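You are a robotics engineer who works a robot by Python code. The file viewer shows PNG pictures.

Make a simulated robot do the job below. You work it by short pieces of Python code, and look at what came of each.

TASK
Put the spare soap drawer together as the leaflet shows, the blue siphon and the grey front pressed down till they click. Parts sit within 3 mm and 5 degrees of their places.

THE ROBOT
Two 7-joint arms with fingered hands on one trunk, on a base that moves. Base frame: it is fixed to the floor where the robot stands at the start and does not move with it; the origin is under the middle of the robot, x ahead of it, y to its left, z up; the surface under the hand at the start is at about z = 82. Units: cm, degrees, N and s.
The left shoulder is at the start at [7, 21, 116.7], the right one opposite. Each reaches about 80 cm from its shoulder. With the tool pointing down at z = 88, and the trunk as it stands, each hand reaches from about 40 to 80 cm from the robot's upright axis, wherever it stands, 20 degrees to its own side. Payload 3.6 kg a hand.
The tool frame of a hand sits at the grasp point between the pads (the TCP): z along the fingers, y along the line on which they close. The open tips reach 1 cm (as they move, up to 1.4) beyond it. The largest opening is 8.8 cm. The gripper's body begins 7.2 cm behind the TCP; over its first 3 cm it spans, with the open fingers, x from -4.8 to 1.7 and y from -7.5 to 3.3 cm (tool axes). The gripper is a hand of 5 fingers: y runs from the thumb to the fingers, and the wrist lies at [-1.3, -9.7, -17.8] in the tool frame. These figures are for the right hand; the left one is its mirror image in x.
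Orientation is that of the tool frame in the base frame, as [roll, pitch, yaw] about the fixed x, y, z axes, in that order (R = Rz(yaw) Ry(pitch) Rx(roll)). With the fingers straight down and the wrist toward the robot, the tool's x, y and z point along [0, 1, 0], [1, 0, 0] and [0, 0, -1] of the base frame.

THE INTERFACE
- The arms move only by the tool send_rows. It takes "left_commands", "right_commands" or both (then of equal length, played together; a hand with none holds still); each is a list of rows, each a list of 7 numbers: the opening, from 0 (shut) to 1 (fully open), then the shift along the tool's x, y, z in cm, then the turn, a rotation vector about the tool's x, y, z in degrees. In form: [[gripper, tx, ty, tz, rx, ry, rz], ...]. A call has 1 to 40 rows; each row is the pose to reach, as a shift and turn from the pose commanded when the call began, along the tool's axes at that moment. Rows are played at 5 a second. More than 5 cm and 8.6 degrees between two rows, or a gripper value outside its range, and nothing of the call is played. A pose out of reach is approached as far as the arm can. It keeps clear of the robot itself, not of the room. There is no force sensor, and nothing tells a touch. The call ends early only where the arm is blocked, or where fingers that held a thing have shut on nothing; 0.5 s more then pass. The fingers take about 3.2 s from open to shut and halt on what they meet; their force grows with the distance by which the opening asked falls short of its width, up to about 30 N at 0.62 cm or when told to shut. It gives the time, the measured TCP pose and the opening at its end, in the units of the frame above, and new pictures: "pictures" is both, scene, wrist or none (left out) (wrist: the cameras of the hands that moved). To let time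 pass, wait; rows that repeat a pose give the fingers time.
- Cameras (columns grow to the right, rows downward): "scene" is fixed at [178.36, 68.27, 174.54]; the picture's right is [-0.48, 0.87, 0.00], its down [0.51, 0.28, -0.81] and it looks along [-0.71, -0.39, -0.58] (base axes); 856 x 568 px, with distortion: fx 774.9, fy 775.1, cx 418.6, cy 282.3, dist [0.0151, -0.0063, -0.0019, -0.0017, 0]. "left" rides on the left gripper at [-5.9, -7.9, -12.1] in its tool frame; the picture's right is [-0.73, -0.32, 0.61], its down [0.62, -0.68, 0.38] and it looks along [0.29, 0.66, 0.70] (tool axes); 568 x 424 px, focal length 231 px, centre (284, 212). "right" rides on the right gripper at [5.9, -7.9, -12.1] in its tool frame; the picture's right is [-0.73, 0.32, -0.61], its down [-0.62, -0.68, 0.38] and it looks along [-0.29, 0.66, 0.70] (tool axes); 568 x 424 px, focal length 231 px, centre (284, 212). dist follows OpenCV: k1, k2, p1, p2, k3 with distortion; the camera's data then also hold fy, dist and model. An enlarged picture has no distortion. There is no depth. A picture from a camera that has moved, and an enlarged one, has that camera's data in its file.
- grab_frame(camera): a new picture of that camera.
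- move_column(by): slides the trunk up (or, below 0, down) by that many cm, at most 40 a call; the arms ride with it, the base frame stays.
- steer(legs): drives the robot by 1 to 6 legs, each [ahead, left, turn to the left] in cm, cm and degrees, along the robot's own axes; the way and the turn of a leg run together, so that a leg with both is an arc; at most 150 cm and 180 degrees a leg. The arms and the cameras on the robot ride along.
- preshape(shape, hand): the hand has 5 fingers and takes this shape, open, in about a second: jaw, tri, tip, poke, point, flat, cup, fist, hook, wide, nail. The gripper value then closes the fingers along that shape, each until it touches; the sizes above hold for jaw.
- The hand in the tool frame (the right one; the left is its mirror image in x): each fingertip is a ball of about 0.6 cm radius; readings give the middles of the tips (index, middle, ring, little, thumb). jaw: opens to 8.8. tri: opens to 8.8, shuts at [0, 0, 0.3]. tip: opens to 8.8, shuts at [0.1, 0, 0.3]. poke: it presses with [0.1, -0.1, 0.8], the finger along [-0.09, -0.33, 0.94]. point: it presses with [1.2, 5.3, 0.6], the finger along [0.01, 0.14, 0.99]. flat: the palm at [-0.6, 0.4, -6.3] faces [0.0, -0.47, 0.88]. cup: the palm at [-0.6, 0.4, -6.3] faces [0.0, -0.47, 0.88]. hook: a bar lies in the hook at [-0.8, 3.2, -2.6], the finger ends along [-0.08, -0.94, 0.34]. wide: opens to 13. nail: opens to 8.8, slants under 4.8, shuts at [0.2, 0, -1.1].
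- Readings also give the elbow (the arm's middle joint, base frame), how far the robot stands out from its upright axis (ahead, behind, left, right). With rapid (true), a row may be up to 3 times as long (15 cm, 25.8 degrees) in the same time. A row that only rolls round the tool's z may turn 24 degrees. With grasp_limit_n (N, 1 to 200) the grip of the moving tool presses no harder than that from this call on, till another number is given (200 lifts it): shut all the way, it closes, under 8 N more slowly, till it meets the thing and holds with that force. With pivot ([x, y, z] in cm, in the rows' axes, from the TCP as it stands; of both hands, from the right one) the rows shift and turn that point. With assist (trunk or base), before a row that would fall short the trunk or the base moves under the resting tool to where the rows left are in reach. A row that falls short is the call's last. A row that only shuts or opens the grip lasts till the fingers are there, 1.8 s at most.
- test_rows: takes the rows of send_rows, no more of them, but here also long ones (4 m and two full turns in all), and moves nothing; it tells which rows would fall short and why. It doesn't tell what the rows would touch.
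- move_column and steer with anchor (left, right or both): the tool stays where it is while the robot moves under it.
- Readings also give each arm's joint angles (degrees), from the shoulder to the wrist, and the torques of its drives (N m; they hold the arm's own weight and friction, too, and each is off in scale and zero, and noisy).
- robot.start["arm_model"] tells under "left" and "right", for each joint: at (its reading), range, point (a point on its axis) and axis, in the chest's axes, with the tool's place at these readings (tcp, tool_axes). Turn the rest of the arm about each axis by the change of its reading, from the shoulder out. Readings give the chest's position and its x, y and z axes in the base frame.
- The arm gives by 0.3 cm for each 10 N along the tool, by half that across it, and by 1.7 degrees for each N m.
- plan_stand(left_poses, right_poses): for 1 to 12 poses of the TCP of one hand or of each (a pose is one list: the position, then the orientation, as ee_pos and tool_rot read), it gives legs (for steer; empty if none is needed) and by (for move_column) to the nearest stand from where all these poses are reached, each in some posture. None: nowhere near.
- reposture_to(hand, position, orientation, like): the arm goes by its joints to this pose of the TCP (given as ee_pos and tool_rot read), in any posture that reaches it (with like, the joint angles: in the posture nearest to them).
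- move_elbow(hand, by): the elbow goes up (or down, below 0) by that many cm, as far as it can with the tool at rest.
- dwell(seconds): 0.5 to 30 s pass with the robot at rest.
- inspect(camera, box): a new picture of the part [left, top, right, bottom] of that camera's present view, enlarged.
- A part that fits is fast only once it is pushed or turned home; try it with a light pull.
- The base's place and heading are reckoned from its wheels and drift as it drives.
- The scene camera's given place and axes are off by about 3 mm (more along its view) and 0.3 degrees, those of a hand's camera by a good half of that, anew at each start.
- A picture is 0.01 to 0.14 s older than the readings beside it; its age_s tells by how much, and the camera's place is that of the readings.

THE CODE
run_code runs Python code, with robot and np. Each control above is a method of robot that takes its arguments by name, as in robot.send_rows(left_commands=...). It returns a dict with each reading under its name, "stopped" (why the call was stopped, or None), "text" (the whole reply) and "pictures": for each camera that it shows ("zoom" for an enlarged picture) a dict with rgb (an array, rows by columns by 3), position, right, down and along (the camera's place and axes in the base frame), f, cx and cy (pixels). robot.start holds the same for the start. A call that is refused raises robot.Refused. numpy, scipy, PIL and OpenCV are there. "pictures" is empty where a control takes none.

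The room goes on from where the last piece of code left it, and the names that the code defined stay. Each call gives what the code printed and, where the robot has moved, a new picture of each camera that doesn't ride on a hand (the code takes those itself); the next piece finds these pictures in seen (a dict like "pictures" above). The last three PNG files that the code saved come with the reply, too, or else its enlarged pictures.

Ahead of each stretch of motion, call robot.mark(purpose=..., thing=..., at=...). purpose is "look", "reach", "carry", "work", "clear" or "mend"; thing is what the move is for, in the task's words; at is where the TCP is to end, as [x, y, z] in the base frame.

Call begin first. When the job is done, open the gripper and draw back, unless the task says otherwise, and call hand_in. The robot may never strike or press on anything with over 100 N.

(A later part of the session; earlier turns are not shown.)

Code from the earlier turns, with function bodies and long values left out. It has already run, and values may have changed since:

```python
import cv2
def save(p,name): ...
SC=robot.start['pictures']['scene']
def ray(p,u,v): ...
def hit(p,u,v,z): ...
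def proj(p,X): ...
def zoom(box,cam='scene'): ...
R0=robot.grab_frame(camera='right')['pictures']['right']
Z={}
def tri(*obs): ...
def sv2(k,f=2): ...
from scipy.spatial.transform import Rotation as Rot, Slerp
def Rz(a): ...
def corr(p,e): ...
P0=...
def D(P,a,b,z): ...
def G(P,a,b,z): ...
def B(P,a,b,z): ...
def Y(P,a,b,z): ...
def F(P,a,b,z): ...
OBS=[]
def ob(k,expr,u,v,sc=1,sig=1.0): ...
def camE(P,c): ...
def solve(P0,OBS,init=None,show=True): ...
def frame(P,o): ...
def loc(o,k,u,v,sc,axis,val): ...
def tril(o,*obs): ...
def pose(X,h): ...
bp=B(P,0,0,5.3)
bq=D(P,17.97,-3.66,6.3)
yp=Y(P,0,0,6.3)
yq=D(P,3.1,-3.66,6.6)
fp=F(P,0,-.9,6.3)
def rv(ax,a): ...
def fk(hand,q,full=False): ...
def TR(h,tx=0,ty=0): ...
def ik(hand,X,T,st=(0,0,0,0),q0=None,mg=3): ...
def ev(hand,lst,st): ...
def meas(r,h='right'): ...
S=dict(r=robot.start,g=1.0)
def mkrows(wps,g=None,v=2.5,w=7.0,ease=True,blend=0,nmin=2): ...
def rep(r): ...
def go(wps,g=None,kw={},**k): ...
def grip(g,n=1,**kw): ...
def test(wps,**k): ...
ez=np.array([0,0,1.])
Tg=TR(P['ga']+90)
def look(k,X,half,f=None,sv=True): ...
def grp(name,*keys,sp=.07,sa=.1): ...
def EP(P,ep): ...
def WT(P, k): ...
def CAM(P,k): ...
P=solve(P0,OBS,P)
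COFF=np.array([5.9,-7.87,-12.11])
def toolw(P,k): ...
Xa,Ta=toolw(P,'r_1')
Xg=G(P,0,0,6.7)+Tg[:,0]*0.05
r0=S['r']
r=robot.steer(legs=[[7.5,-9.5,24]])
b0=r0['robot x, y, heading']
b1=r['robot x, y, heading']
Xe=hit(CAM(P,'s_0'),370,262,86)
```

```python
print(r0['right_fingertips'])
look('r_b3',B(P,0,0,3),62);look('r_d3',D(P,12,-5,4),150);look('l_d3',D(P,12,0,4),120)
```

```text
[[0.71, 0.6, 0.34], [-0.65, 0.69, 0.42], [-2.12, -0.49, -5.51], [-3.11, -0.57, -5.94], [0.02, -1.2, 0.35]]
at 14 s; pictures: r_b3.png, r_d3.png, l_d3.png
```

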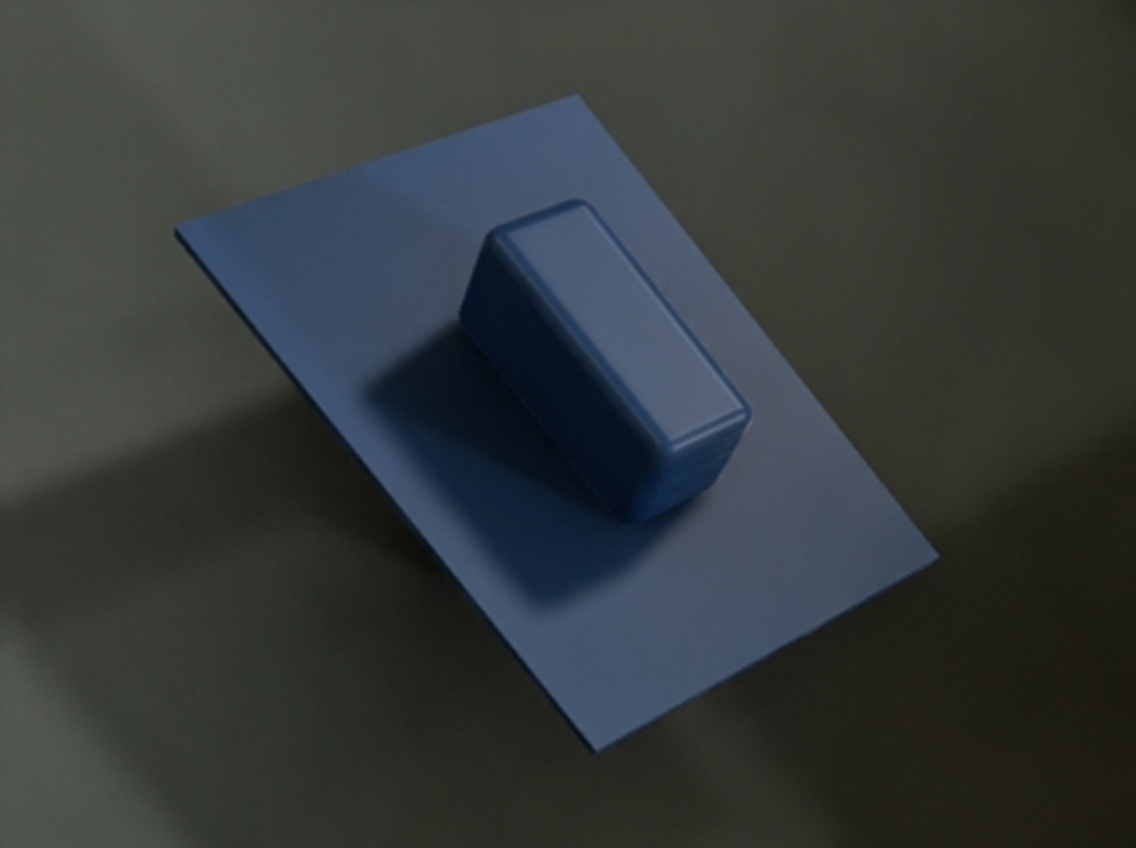

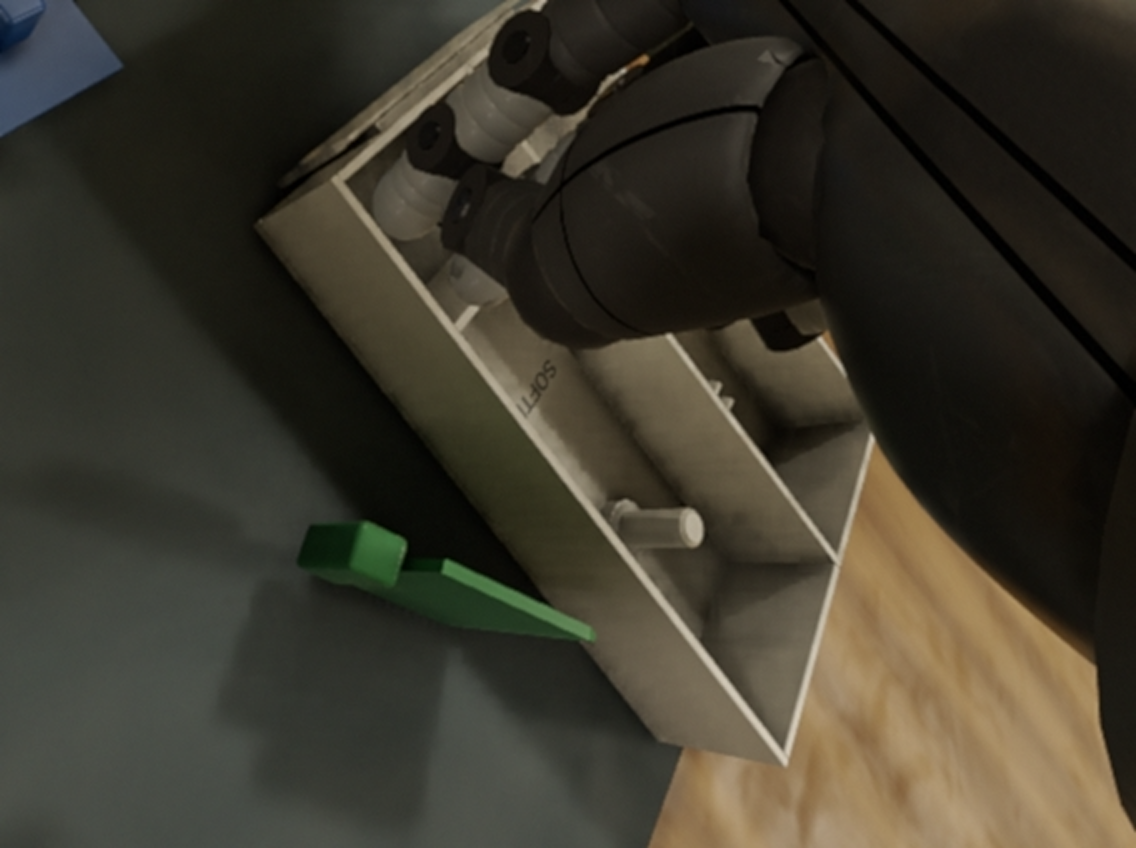

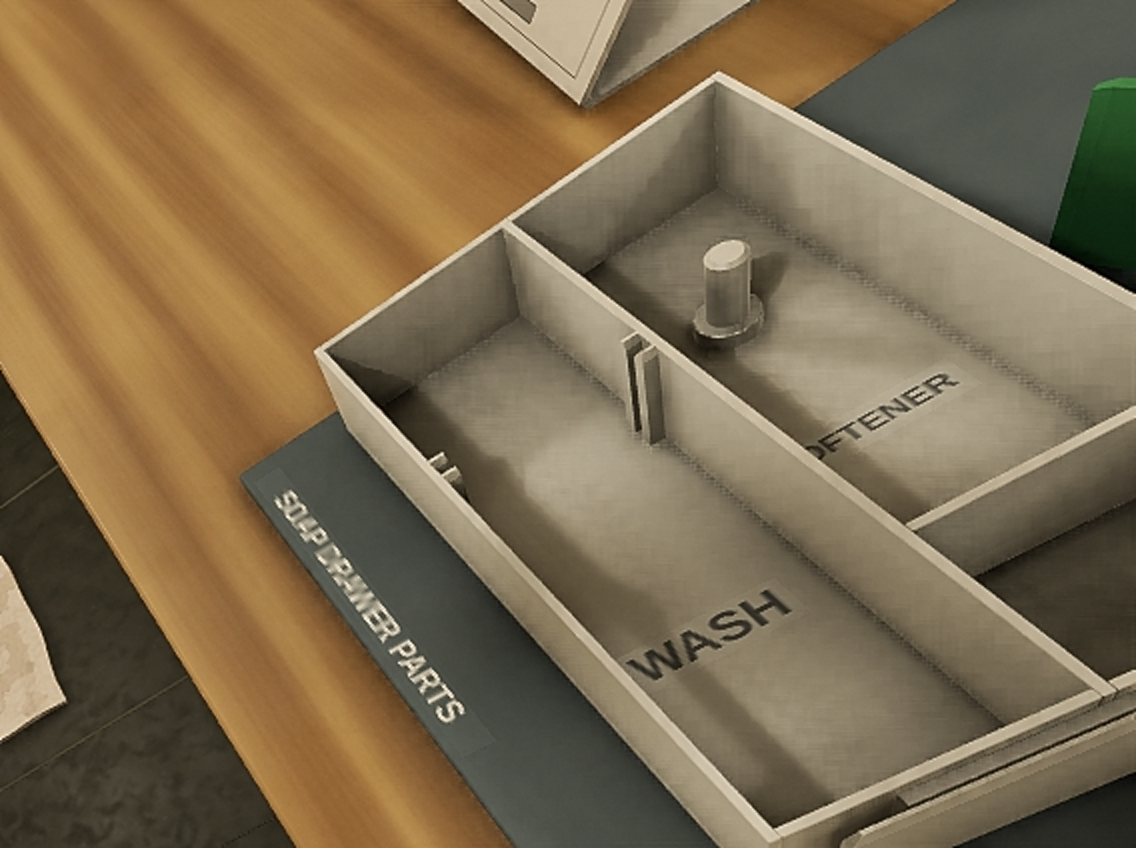

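```python
grp('r3','r_2','r_3','r_g3','r_b3','r_d3');grp('l3','l_2','l_d3')
P0.update(ex1=(0,1),ey1=(0,1),ea1=(0,1),hx=(68,5),hy=(-4,5),ha=(33,20))
def Hh(P,a,b,z): return np.array([P['hx'],P['hy'],P['z0']])+Rz(P['ha'])@np.array([a,b,z])
print('drawer check',proj(CAM(P,'s_g3'),[D(P,0,-P['W']/2,P['H']),D(P,P['L'],-P['W']/2,P['H']),D(P,P['pa'],P['pb'],P['ph'])]).round(1))
for e,u,v in [('-bl/2,bw/2,bh',578,93),('-bl/2,-bw/2,bh',174,226),('bl/2,bw/2,bh',940,556),('bl/2,-bw/2,bh',596,751)]: ob('r_b3','B(P,%s)'%e,u,v,2,.7)
for e,u,v in [('0,-W/2,H',330,178),('L,-W/2,H',786,768),('0,-W/2,0',255,226),('L,-W/2,0',657,740),('pa,pb,ph',692,527),('L-t/2,0,H',836,562)]: ob('r_d3','D(P,%s)'%e,u,v,2,.7)
for e,u,v in [('L,-W/2,H',718,71),('L,W/2,H',314,351),('pa,pb,ph',728,253),('L-t/2,0,H',508,223),('t,W/2-t,H',777,829),('c+t,-t/2,H',907,524)]: ob('l_d3','D(P,%s)'%e,u,v,2,.7)
for e,u,v in [('0,gt/2,gw',707,411),('0,-gt/2,gw',701,438),('gh-.3,gt/2,gw',981,538),('gh-.3,-gt/2,gw',978,566)]: ob('r_g3','Hh(P,%s)'%e,u,v,2,1)
for e,u,v in [('0,gt/2,gw',434,179),('0,-gt/2,gw',425,179),('gh-.3,0,gw',433,274),('gh-.3,0,0',441,446)]: ob('s_g3','Hh(P,%s)'%e,u,v,1,1.5)
P=solve(P0,OBS,P)
t,R=frame(P,'d');print([(R.T@(Hh(P,a,0,0)-t)).round(2) for a in (-1.55,0,5.58)])
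```

```text
drawer check [[675.7 102.5]
 [413.7 501.4]
 [600.2 442.8]]
z0=83.10(0.17), dx=57.26(0.08), dy=7.71(0.10), da=9.86(0.09), L=23.98(0.07), W=14.94(0.05), H=5.46(0.03), t=0.30(0.01), c=5.89(0.02), pa=17.98(0.06), pb=-3.67(0.02), ph=4.37(0.03), gx=51.42(0.06), gy=-15.58(0.06), ga=9.57(0.13), gw=6.90(0.02), gh=5.60(0.03), gt=0.30(0.01), bx=49.71(0.07), by=-5.56(0.07), ba=9.63(0.13), bl=6.80(0.03), bw=4.42(0.02), bh=3.79(0.03), yx=46.48(0.08), yy=12.78(0.11), ya=8.41(0.13), yl=5.42(0.02), yw=6.88(0.03), yh=5.00(0.04), fx=73.58(0.10), fy=-16.78(0.08), fa=11.23(0.14), cw=13.18(0.05), cd=0.65(0.03), ch=5.33(0.03), cth=0.55(0.03), ciw=10.42(0.05), csw=12.07(0.06), s0e=0.10(0.24), s1e=-0.32(0.22), s2e=-0.25(0.47), s3e=-0.18(0.06), s4e=0.14(0.07), s5e=0.35(0.08), l0e=0.09(0.13), l1e=0.03(0.11), l2e=0.02(0.12), l3e=0.12(0.10), l4e=-0.01(0.11), l5e=-0.04(0.10), r0e=0.14(0.10), r1e=-0.00(0.08), r2e=0.16(0.11), r3e=-0.15(0.09), r4e=-0.08(0.09), r5e=-0.07(0.09), nr0_0=0.01(0.07), nr0_1=-0.01(0.07), nr0_2=0.01(0.06), nr0_3=-0.01(0.09), nr0_4=0.00(0.08), nr0_5=-0.02(0.07), nr1_0=0.03(0.06), nr1_1=-0.00(0.06), nr1_2=-0.05(0.06), nr1_3=-0.04(0.09), nr1_4=-0.04(0.10), nr1_5=0.01(0.07), nl0_0=-0.03(0.06), nl0_1=0.01(0.06), nl0_2=-0.02(0.06), nl0_3=0.01(0.08), nl0_4=0.00(0.08), nl0_5=-0.03(0.08), nr3_0=-0.03(0.07), nr3_1=0.01(0.06), nr3_2=0.03(0.05), nr3_3=-0.02(0.09), nr3_4=0.02(0.08), nr3_5=0.01(0.09), nl3_0=0.03(0.07), nl3_1=-0.01(0.06), nl3_2=0.01(0.06), nl3_3=-0.02(0.09), nl3_4=-0.04(0.09), nl3_5=0.01(0.09), ex1=0.04(0.09), ey1=0.03(0.10), ea1=-0.07(0.10), hx=68.53(0.09), hy=-3.31(0.09), ha=32.77(0.28)
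l_p D(P,L-t,W/2-t,H) [-2.  -0.9]
r_dr D(P,L,-W/2,H) [2.1 0.5]
l_d3 D(P,L-t/2,0,H) [-1.3 -0.1]
s_g3 Hh(P,gh-.3,0,gw) [-0.1 -4.4]
rms 0.6234520103684095
[array([  7.78, -13.39,   0.  ]), array([  9.21, -12.79,   0.  ]), array([ 14.35, -10.62,   0.  ])]
at 14 s; pictures: none, as the robot has not moved
```

```python
look('s_c1',Z['r_3']['position'],70);look('s_c2',Z['l_2']['position'],70)
for k,c in (('s_c1','r_3'),('s_c2','l_2')):
    print(proj(CAM(P,k),Z[c]['position']),Z[k]['f']/((Z[c]['position']-Z[k]['position'])@Z[k]['along']))
im=SC['rgb'][0:140,270:400];save(cv2.resize(im,None,fx=6,fy=6,interpolation=cv2.INTER_CUBIC),'c0.png');print((proj(CAM(P,'s_0'),R0['position'])-[270,0])*6, 6*775/((R0['position']-SC['position'])@SC['along']))
```

```text
[430.56089404 286.35255982] 30.670820955748603
[428.0325464  287.04777101] 33.44045251078975
[546.95031818 374.1459675 ] 28.10881804813891
at 14 s; pictures: s_c1.png, s_c2.png, c0.png
```

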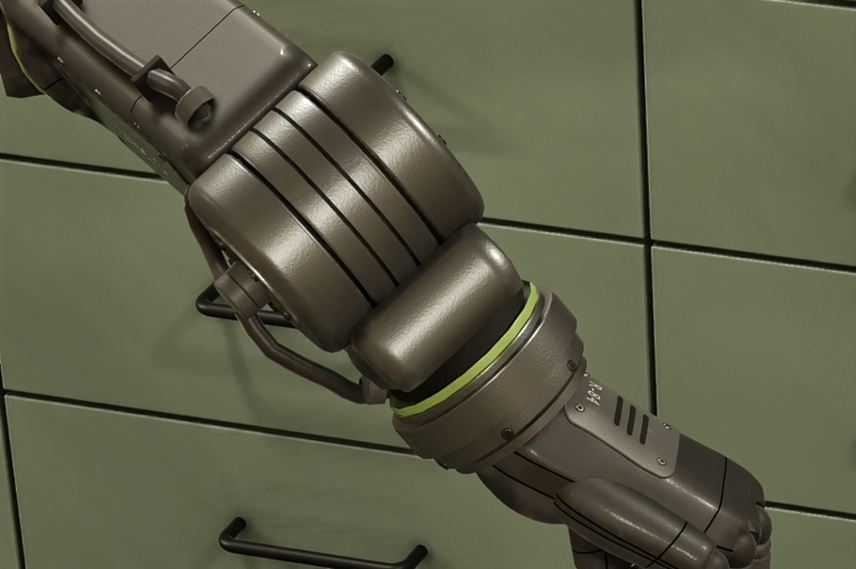

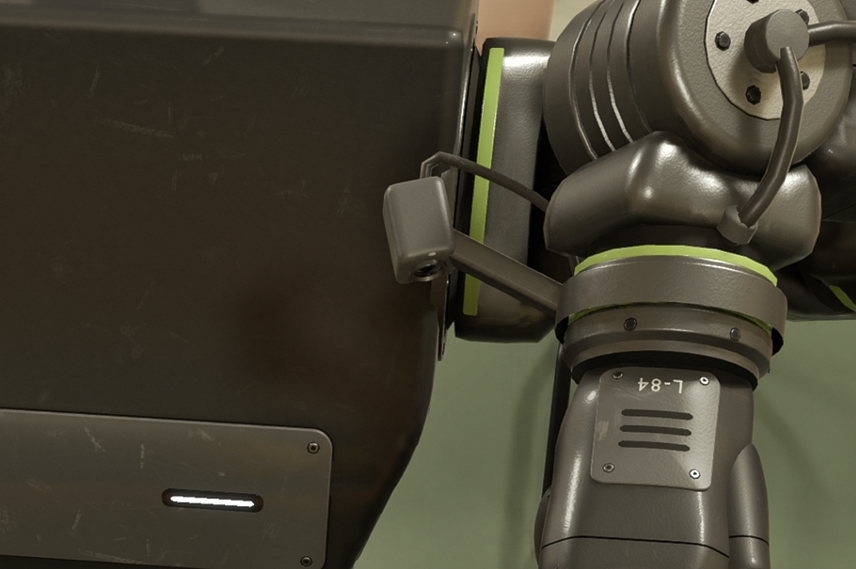

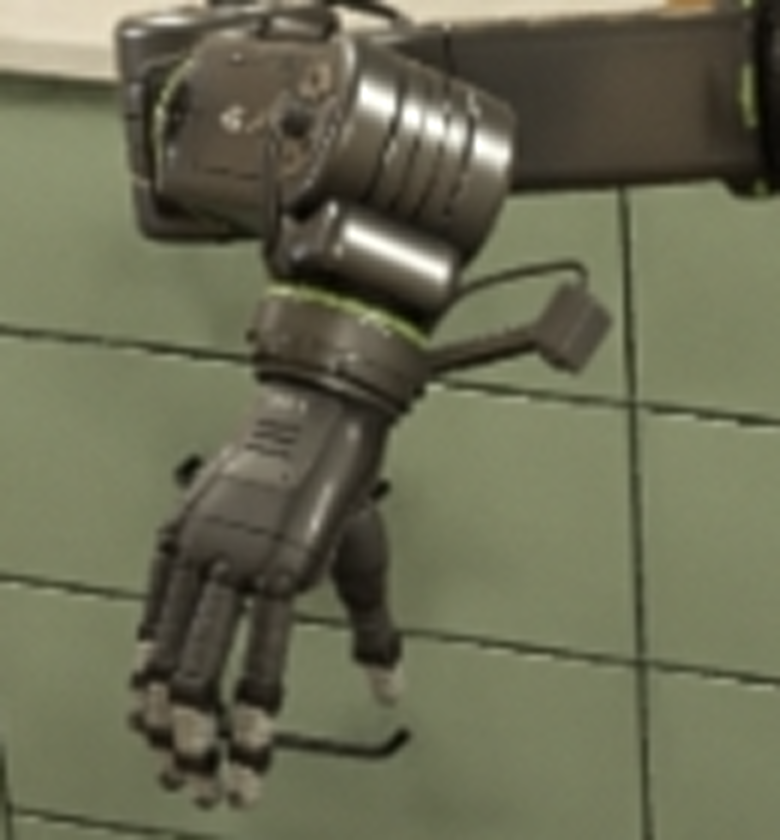

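```python
S['T']=Z['r_3']['tool'][1];S['X']=Z['r_3']['position']-S['T']@COFF
th=44
Th=TR(P['ha']+90,ty=-th);print(Th.round(2))
Xh=Hh(P,1.25,0.1,4.0)
Ti=TR(P['da'],ty=90-th);print(Ti.round(2))
dloc=Th.T@Rz(P['ha'])[:,0];print(Ti@dloc)
pre=Xh-4.5*Th[:,2]
Xi=D(P,16,3.66-.55,5.9-1.25)
test([(pre+2*ez-1.5*Th[:,2],Th),(pre,Th),(Xh,Th),(Xh+7*ez,Th),(Xi+8*ez,Ti),(Xi+2*ez,Ti)],v=5,w=12)
q=S['r']['right_joint angles'];st=(6.67,-6.05,18.1,-.1)
for n,X,T in [('pre',pre,Th),('h',Xh,Th),('h+',Xh+7*ez,Th),('i+',Xi+8*ez,Ti),('i',Xi+2*ez,Ti),('bp',bp,TR(99.8)),('bq+',bq+5*ez,TR(9.9)),('bq',bq,TR(9.9)),('yp',yp,TR(98.4)),('yq',yq,TR(99.9)),('fp',fp,TR(101.2))]:
    q,e=ik('right',X,T,st,q);print(n,q.round(0),round(e,2),(Rz(st[2])@fk('right',q,True)[2][3]+[st[0],st[1],116.7]).round(0),'cam',(X+T@[6.5,-9.2,-13.5]).round(1))
```

```text
[[-0.6  -0.54  0.58]
 [-0.39  0.84  0.38]
 [-0.69  0.   -0.72]]
[[-0.12  0.99 -0.12]
 [ 0.68  0.17  0.71]
 [ 0.72  0.   -0.69]]
[ 1.93521252e-17 -1.91304477e-16 -1.00000000e+00]
every row is in reach
right fingertips at the last pose, as now bent (base frame): [[72.0, 14.1, 90.3], [72.0, 12.9, 89.2], [72.7, 8.2, 92.1], [72.9, 7.2, 91.6], [73.1, 13.4, 90.1]]
pre [  68.   56.  -82.   94.  113.  -33. -104.] 0.0 [ 44. -41. 110.] cam [ 60.1 -19.6  95.5]
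h [  64.   49.  -80.   83.  116.  -34. -111.] 0.0 [ 46. -38. 107.] cam [ 62.7 -17.9  92.3]
h+ [  72.   52.  -81.   89.  114.  -38. -102.] 0.0 [ 46. -39. 111.] cam [ 62.7 -17.9  99.3]
i+ [ 107.   15. -142.   73.  161.    4.   27.] 0.0 [ 49. -20. 123.] cam [ 64.3   6.8 109.8]
i [  97.   15. -138.   67.  157.    5.   25.] 0.0 [ 50. -20. 118.] cam [ 64.3   6.8 103.8]
bp [ 114.   47. -141.  118.  120.  -21.  -43.] 0.0 [ 46. -38. 124.] cam [ 44.8 -15.7 102. ]
bq+ [ 109.    4. -144.   60.   99.  -38.   68.] 0.0 [ 48. -15. 125.] cam [ 65.4  12.1 108. ]
bq [ 103.    3. -144.   57.   93.  -36.   72.] 0.0 [ 49. -14. 121.] cam [ 65.4  12.1 103. ]
yp [ 102.   19. -122.  104.   95.  -23.    1.] 0.0 [ 50. -22. 122.] cam [ 41.4   2.8 103. ]
yq [  89.   33. -105.   82.  119.  -46.  -48.] 0.0 [ 50. -29. 115.] cam [ 56.1  -5.5 103.3]
fp [ 82.  41. -95.  42. 132. -76. -91.] 0.0 [ 49. -33. 113.] cam [ 69.2 -27.9 103. ]
at 14 s; pictures: scene
```

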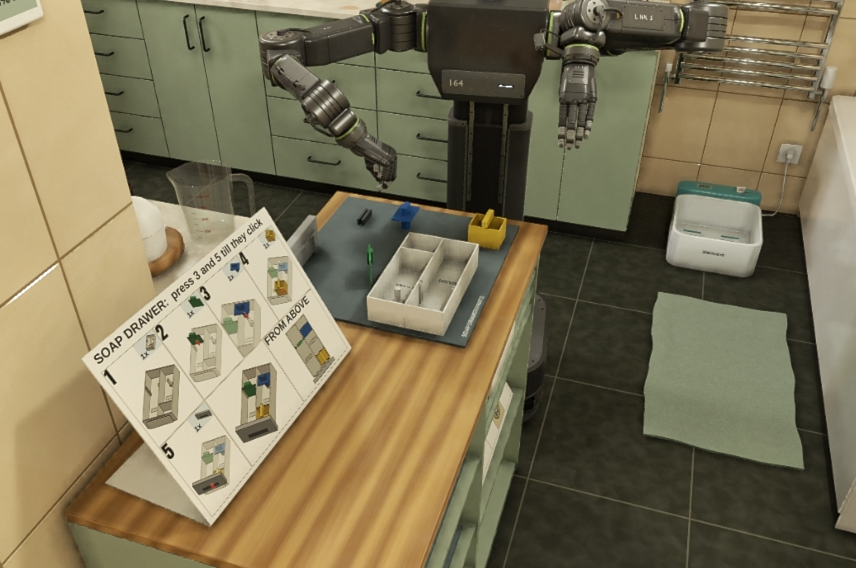

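```python
Xh=Hh(P,1.3,0.1,4.8);pre=Xh-3.5*Th[:,2]
robot.mark(purpose='mend',thing='green divider',at=Xh.tolist())
S['g']=0.3
r=go([(pre-3*Th[:,2],Th),(pre,Th)],g=0.3,v=1.8,w=6,blend=1);print(r['right_fingertips'])
look('r_g4',Hh(P,1,0,4.5),80);look('s_g4',Hh(P,1,0,5),68);print(toolw(P,'r_g4')[0],pre)
print((2*proj(CAM(P,'r_g4'),[Hh(P,0,.15,6.9),Hh(P,0,-.15,6.9),Hh(P,0,-.15,0),Hh(P,5.3,-.15,0)])).round())
```

```text
t 16.8 stopped None pos [67.32, -3.79, 90.5] rot [-180.0, 44.0, -147.1] w 2.48 cmd [67.52 -3.84 90.42]
  q [68.3, 55.4, -82.0, 93.9, 113.1, -33.6, -103.4] tq [12.01, 2.54, 5.6, 1.31, 0.15, 0.52, -0.09] chest [6.73, -6.01, 116.48]
[[0.77, 1.86, 0.44], [-0.7, 2.08, 0.42], [-2.11, -0.59, -4.73], [-3.0, -0.68, -5.21], [-0.01, -1.99, 0.22]]
[67.42126957 -3.7492992  90.5772794 ] [67.52338452 -3.84164784 90.41611661]
[[771. 414.]
 [760. 439.]
 [184. 292.]
 [342. 535.]]
at 17 s; pictures: scene, r_g4.png, s_g4.png
```

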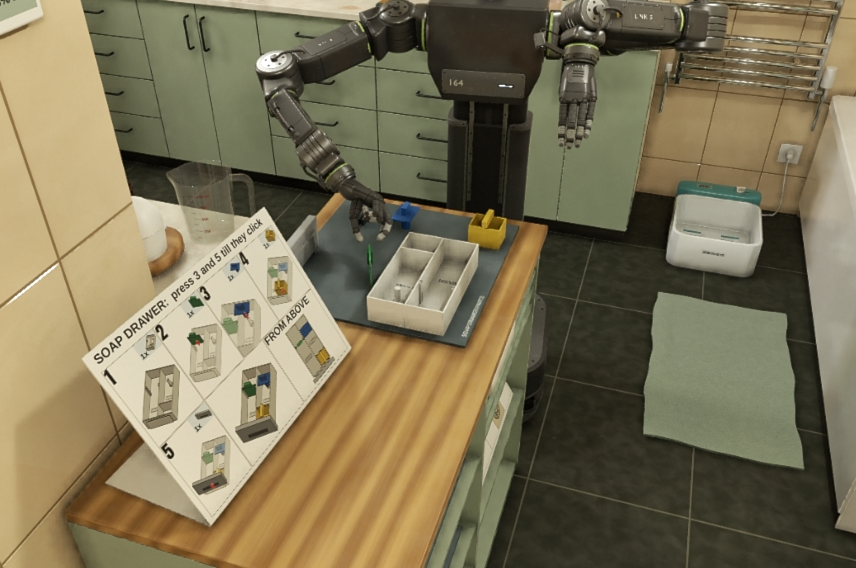

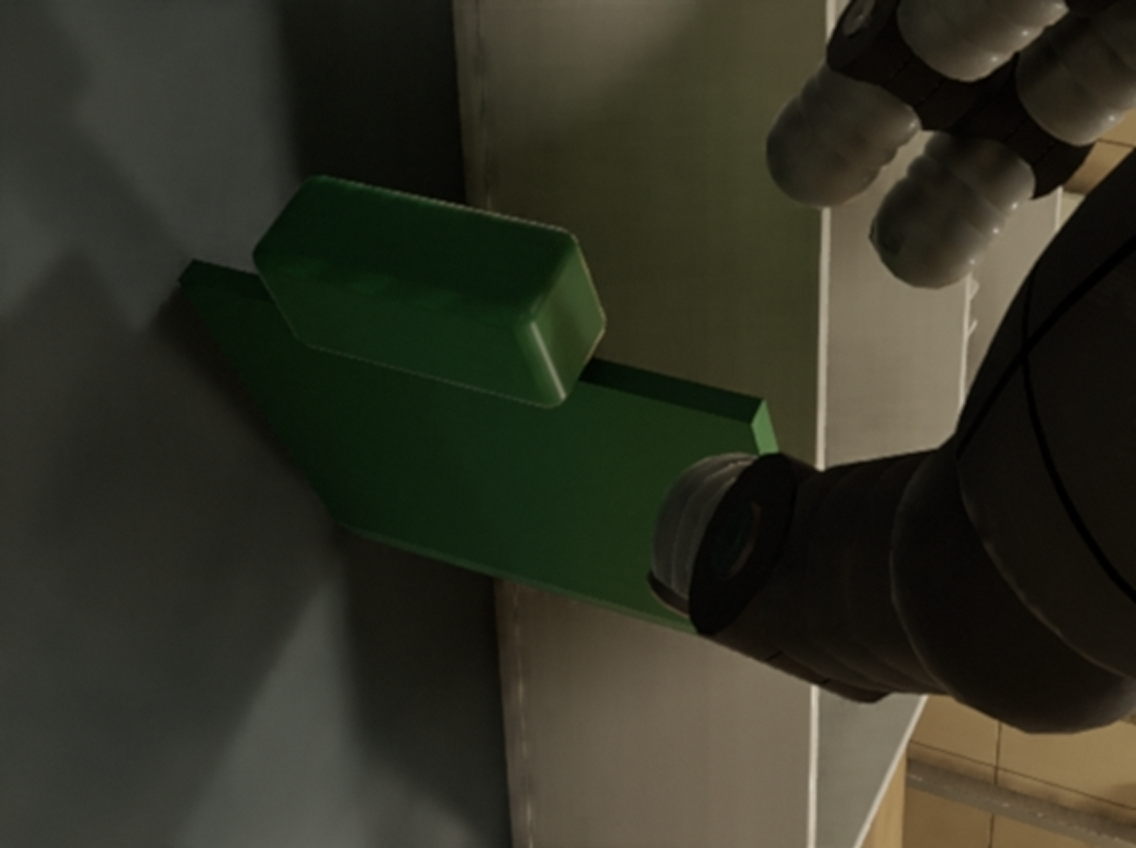

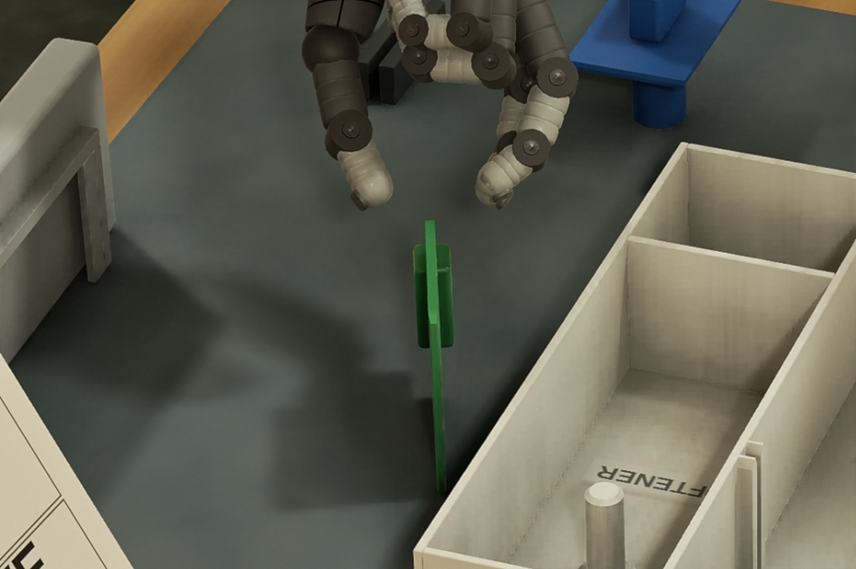

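```python
go([(S['X']+3.55*Th[:,2],Th)],v=1.0)
r=grip(0.0,n=3,grasp_limit_n=6)
look('r_g5',Hh(P,1,0,4.5),80);look('s_g5',Hh(P,1,0,5),68)
```

```text
t 18.5 stopped None pos [69.45, -2.5, 88.07] rot [-179.9, 44.1, -147.0] w 2.48 cmd [69.6  -2.51 87.86]
  q [65.3, 49.6, -79.9, 84.9, 115.3, -34.7, -109.4] tq [13.07, 2.47, 5.75, 1.67, 0.33, 0.36, -0.15] chest [6.72, -6.0, 116.48]
t 20.4 stopped None pos [69.47, -2.5, 88.05] rot [-179.9, 44.1, -147.0] w 0.1 cmd [69.6  -2.51 87.86]
  q [65.2, 49.5, -79.9, 84.9, 115.3, -34.7, -109.4] tq [13.4, 2.81, 5.72, 1.71, 0.28, 0.43, -0.13] chest [6.73, -6.0, 116.48]
  tips [[0.79, 0.47, 0.35], [-0.79, 0.58, 0.26], [-2.15, -0.56, -5.14], [-2.97, -0.78, -5.63], [-0.01, -0.52, 0.26]]
at 20 s; pictures: scene, r_g5.png, s_g5.png
```

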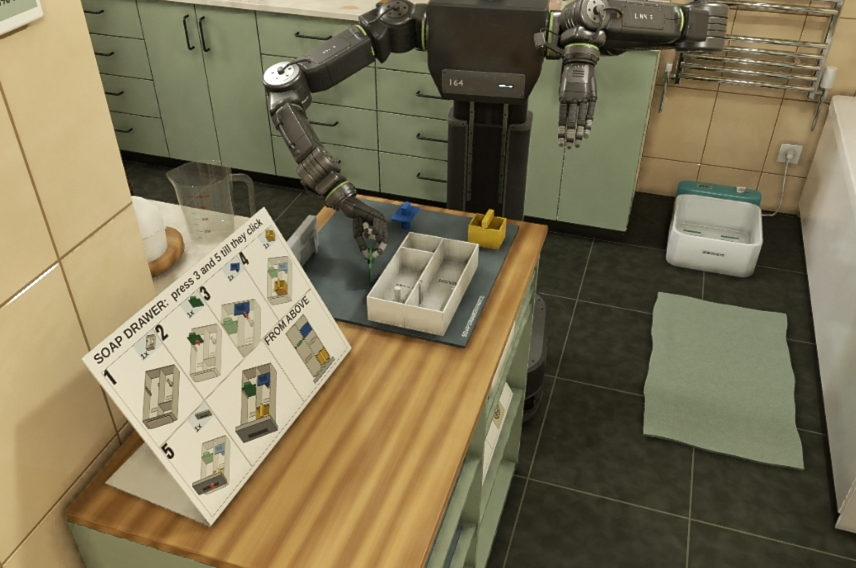

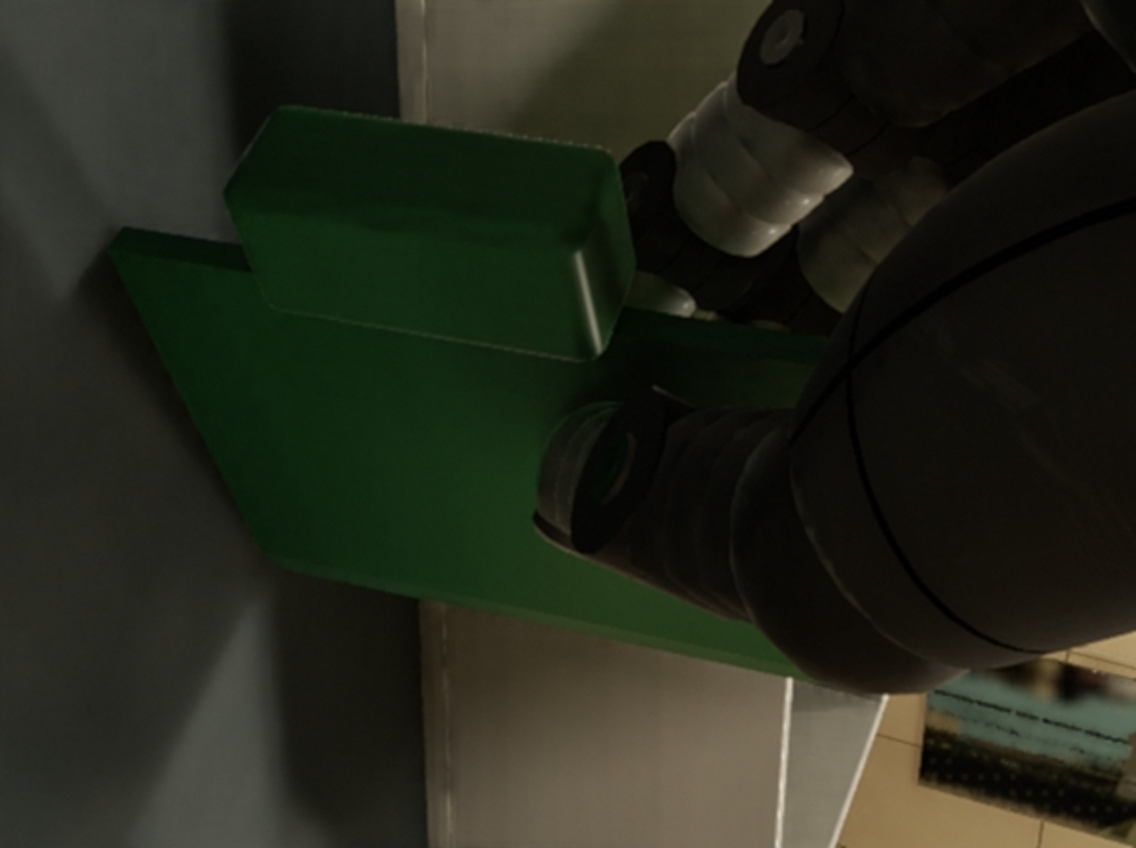

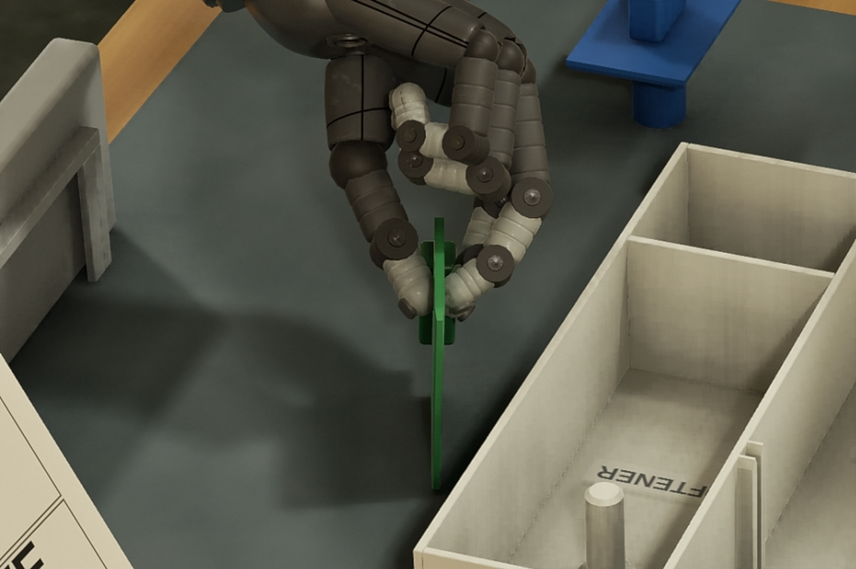

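```python
def hz(k,box,sv=True):
    p=zoom(box,'right');p['tool']=meas(S['r']);p['ep']=S.get('ep',0);Z[k]=p
    if sv: sv2(k)
BOX=[170,175,350,309]
hz('r_h0',BOX,False)
r=go([(S['X']+7*ez,Th)],v=1.5);print(r['right_fingertips'])
hz('r_h1',BOX)
def cmpim(a,b,name='cmp.png'):
    A=cv2.cvtColor(Z[a]['rgb'],cv2.COLOR_RGB2GRAY);Bm=Z[b]['rgb'].copy()
    A=cv2.resize(A,None,fx=2,fy=2,interpolation=cv2.INTER_CUBIC);Bm=cv2.resize(Bm,None,fx=2,fy=2,interpolation=cv2.INTER_CUBIC)
    A=(255*(A/255.)**.5).astype(np.uint8);Bm=(255*(Bm/255.)**.6).astype(np.uint8)
    Bm[cv2.Canny(cv2.GaussianBlur(A,(0,0),1.5),10,25)>0]=(255,0,0);save(Bm,name)
cmpim('r_h0','r_h1')
```

```text
t 22.4 stopped None pos [69.38, -2.56, 94.86] rot [179.9, 44.0, -147.2] w 0.1 cmd [69.6  -2.51 94.86]
  q [73.8, 52.6, -80.9, 90.5, 113.4, -38.7, -100.1] tq [13.7, 1.53, 5.84, 1.1, 0.33, 0.47, -0.14] chest [6.73, -6.0, 116.48]
[[0.79, 0.47, 0.35], [-0.82, 0.48, 0.31], [-2.07, -0.4, -5.46], [-3.09, -0.49, -5.91], [-0.01, -0.52, 0.26]]
at 22 s; pictures: scene, r_h1.png, cmp.png
```

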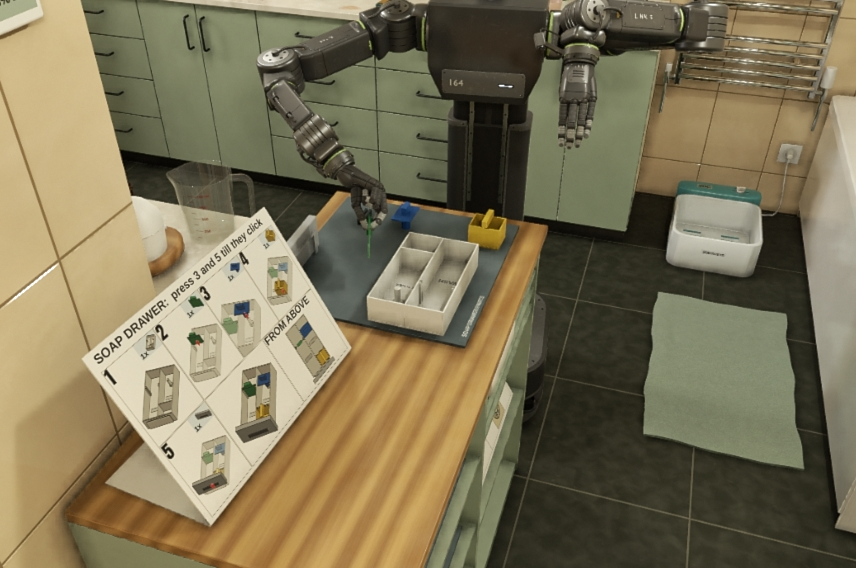

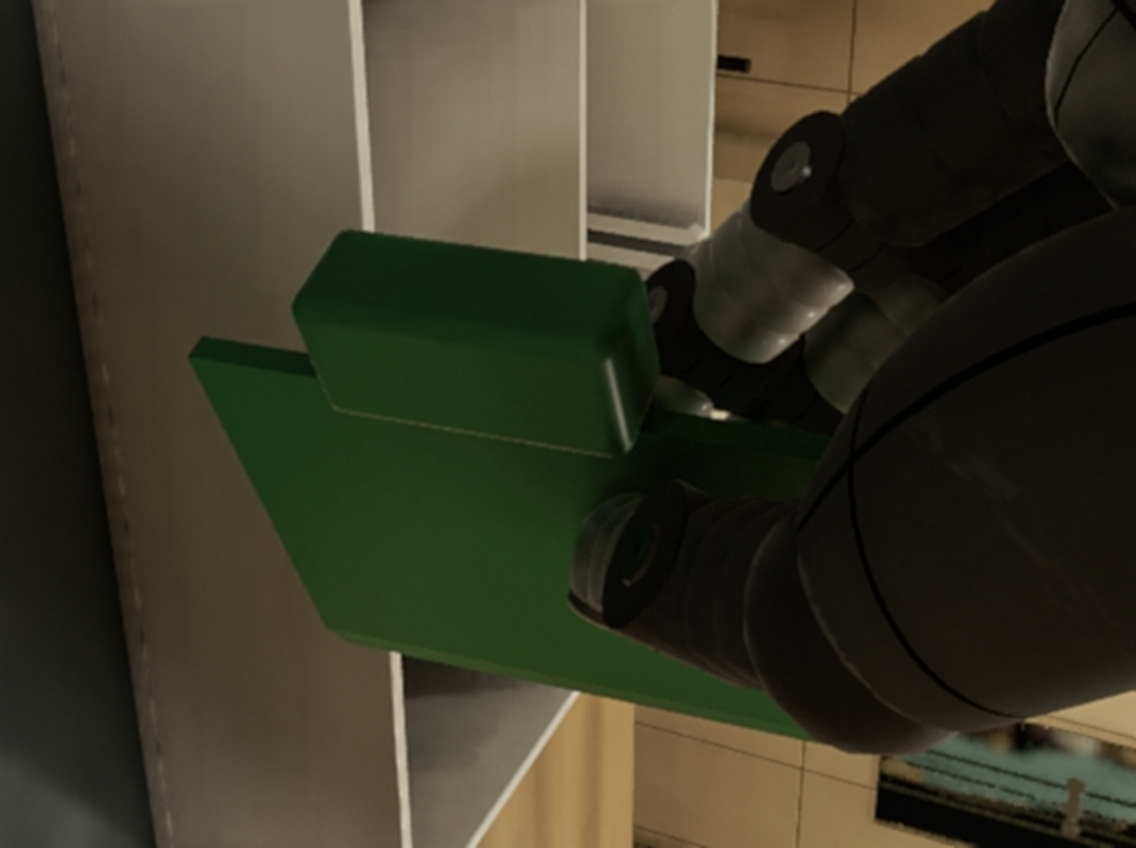

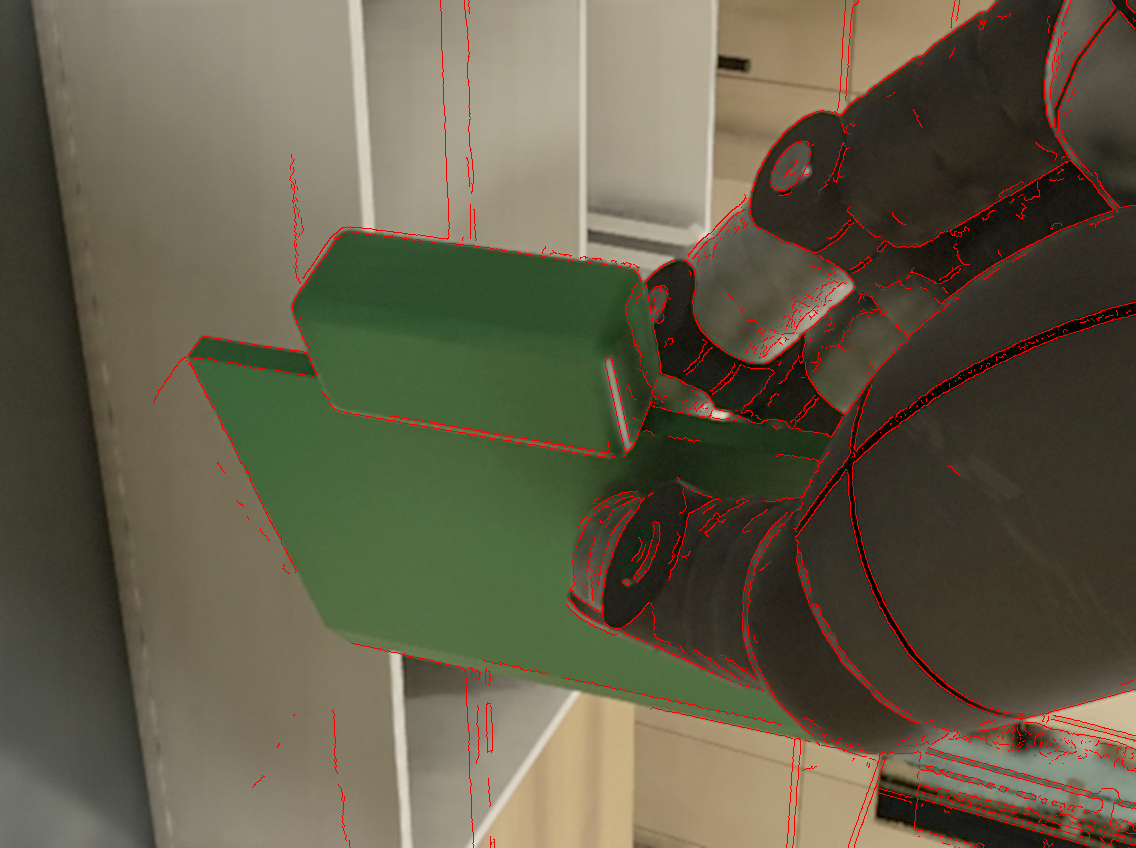

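```python
def M4(R,t): M=np.eye(4);M[:3,:3]=R;M[:3,3]=t;return M
inv=np.linalg.inv
Xa,Ta=toolw(P,'r_h0')
Rh=Rz(P['ha']-1.4)@Rot.from_euler('x',-3,degrees=True).as_matrix()
Mp=M4(Rh@np.array([[0,0,-1],[0,1,0],[1,0,0.]]),Hh(P,5.6,0.1,3.45))
Mtp=inv(M4(Ta,Xa))@Mp;print(Mtp.round(2))
def seat(a,b,z): return M4(Rz(P['da']-90),D(P,a,b,z))
Mt=seat(15.98,3.66,P['H']+1.2)@inv(Mtp);Xi,Ti=Mt[:3,3],Mt[:3,:3];print(Xi)
def mid(Ta,Tb,f): return Slerp([0,1],Rot.from_matrix(np.array([Ta,Tb])))(f).as_matrix()
robot.mark(purpose='carry',thing='green divider',at=(Xi-4*ez).tolist())
wps=[(S['X']*.6+Xi*.4+2.5*ez,mid(Th,Ti,.4)),(Xi+1.8*ez,mid(Th,Ti,.95)),(Xi,Ti)]
t=test(wps)
if 'every row' in t['text']:
    r=go(wps,w=7,blend=2);print(r['right_fingertips'])
    hz('r_h2',BOX,False);hz('r_h2b',[150,165,430,374]);look('s_h2',D(P,16,3.66,7),68);look('l_h2',D(P,16,3.66,7),70)
```

```text
[[-0.7   0.02  0.72 -2.  ]
 [ 0.05  1.    0.03 -0.31]
 [-0.72  0.05 -0.7   3.9 ]
 [ 0.    0.    0.    1.  ]]
[72.75101373 12.6735904  93.91589943]
every row is in reach
right fingertips at the last pose, as now bent (base frame): [[72.9, 13.5, 94.4], [73.1, 12.4, 93.2], [72.7, 7.3, 96.3], [72.8, 6.3, 95.9], [71.9, 12.8, 93.8]]
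t 27.4 stopped None pos [72.54, 12.68, 94.02] rot [177.5, -45.9, 98.7] w 0.03 cmd [72.75 12.67 93.92]
  q [108.4, 12.5, -148.1, 76.5, 158.0, 11.3, 34.6] tq [16.44, -0.22, 2.99, -2.34, -0.05, 0.73, -0.18] chest [6.81, -5.83, 116.56]
[[0.79, 0.47, 0.35], [-0.78, 0.6, 0.29], [-2.07, -0.4, -5.46], [-3.09, -0.49, -5.91], [-0.01, -0.58, 0.3]]
at 27 s; pictures: scene, r_h2b.png, s_h2.png, l_h2.png
```

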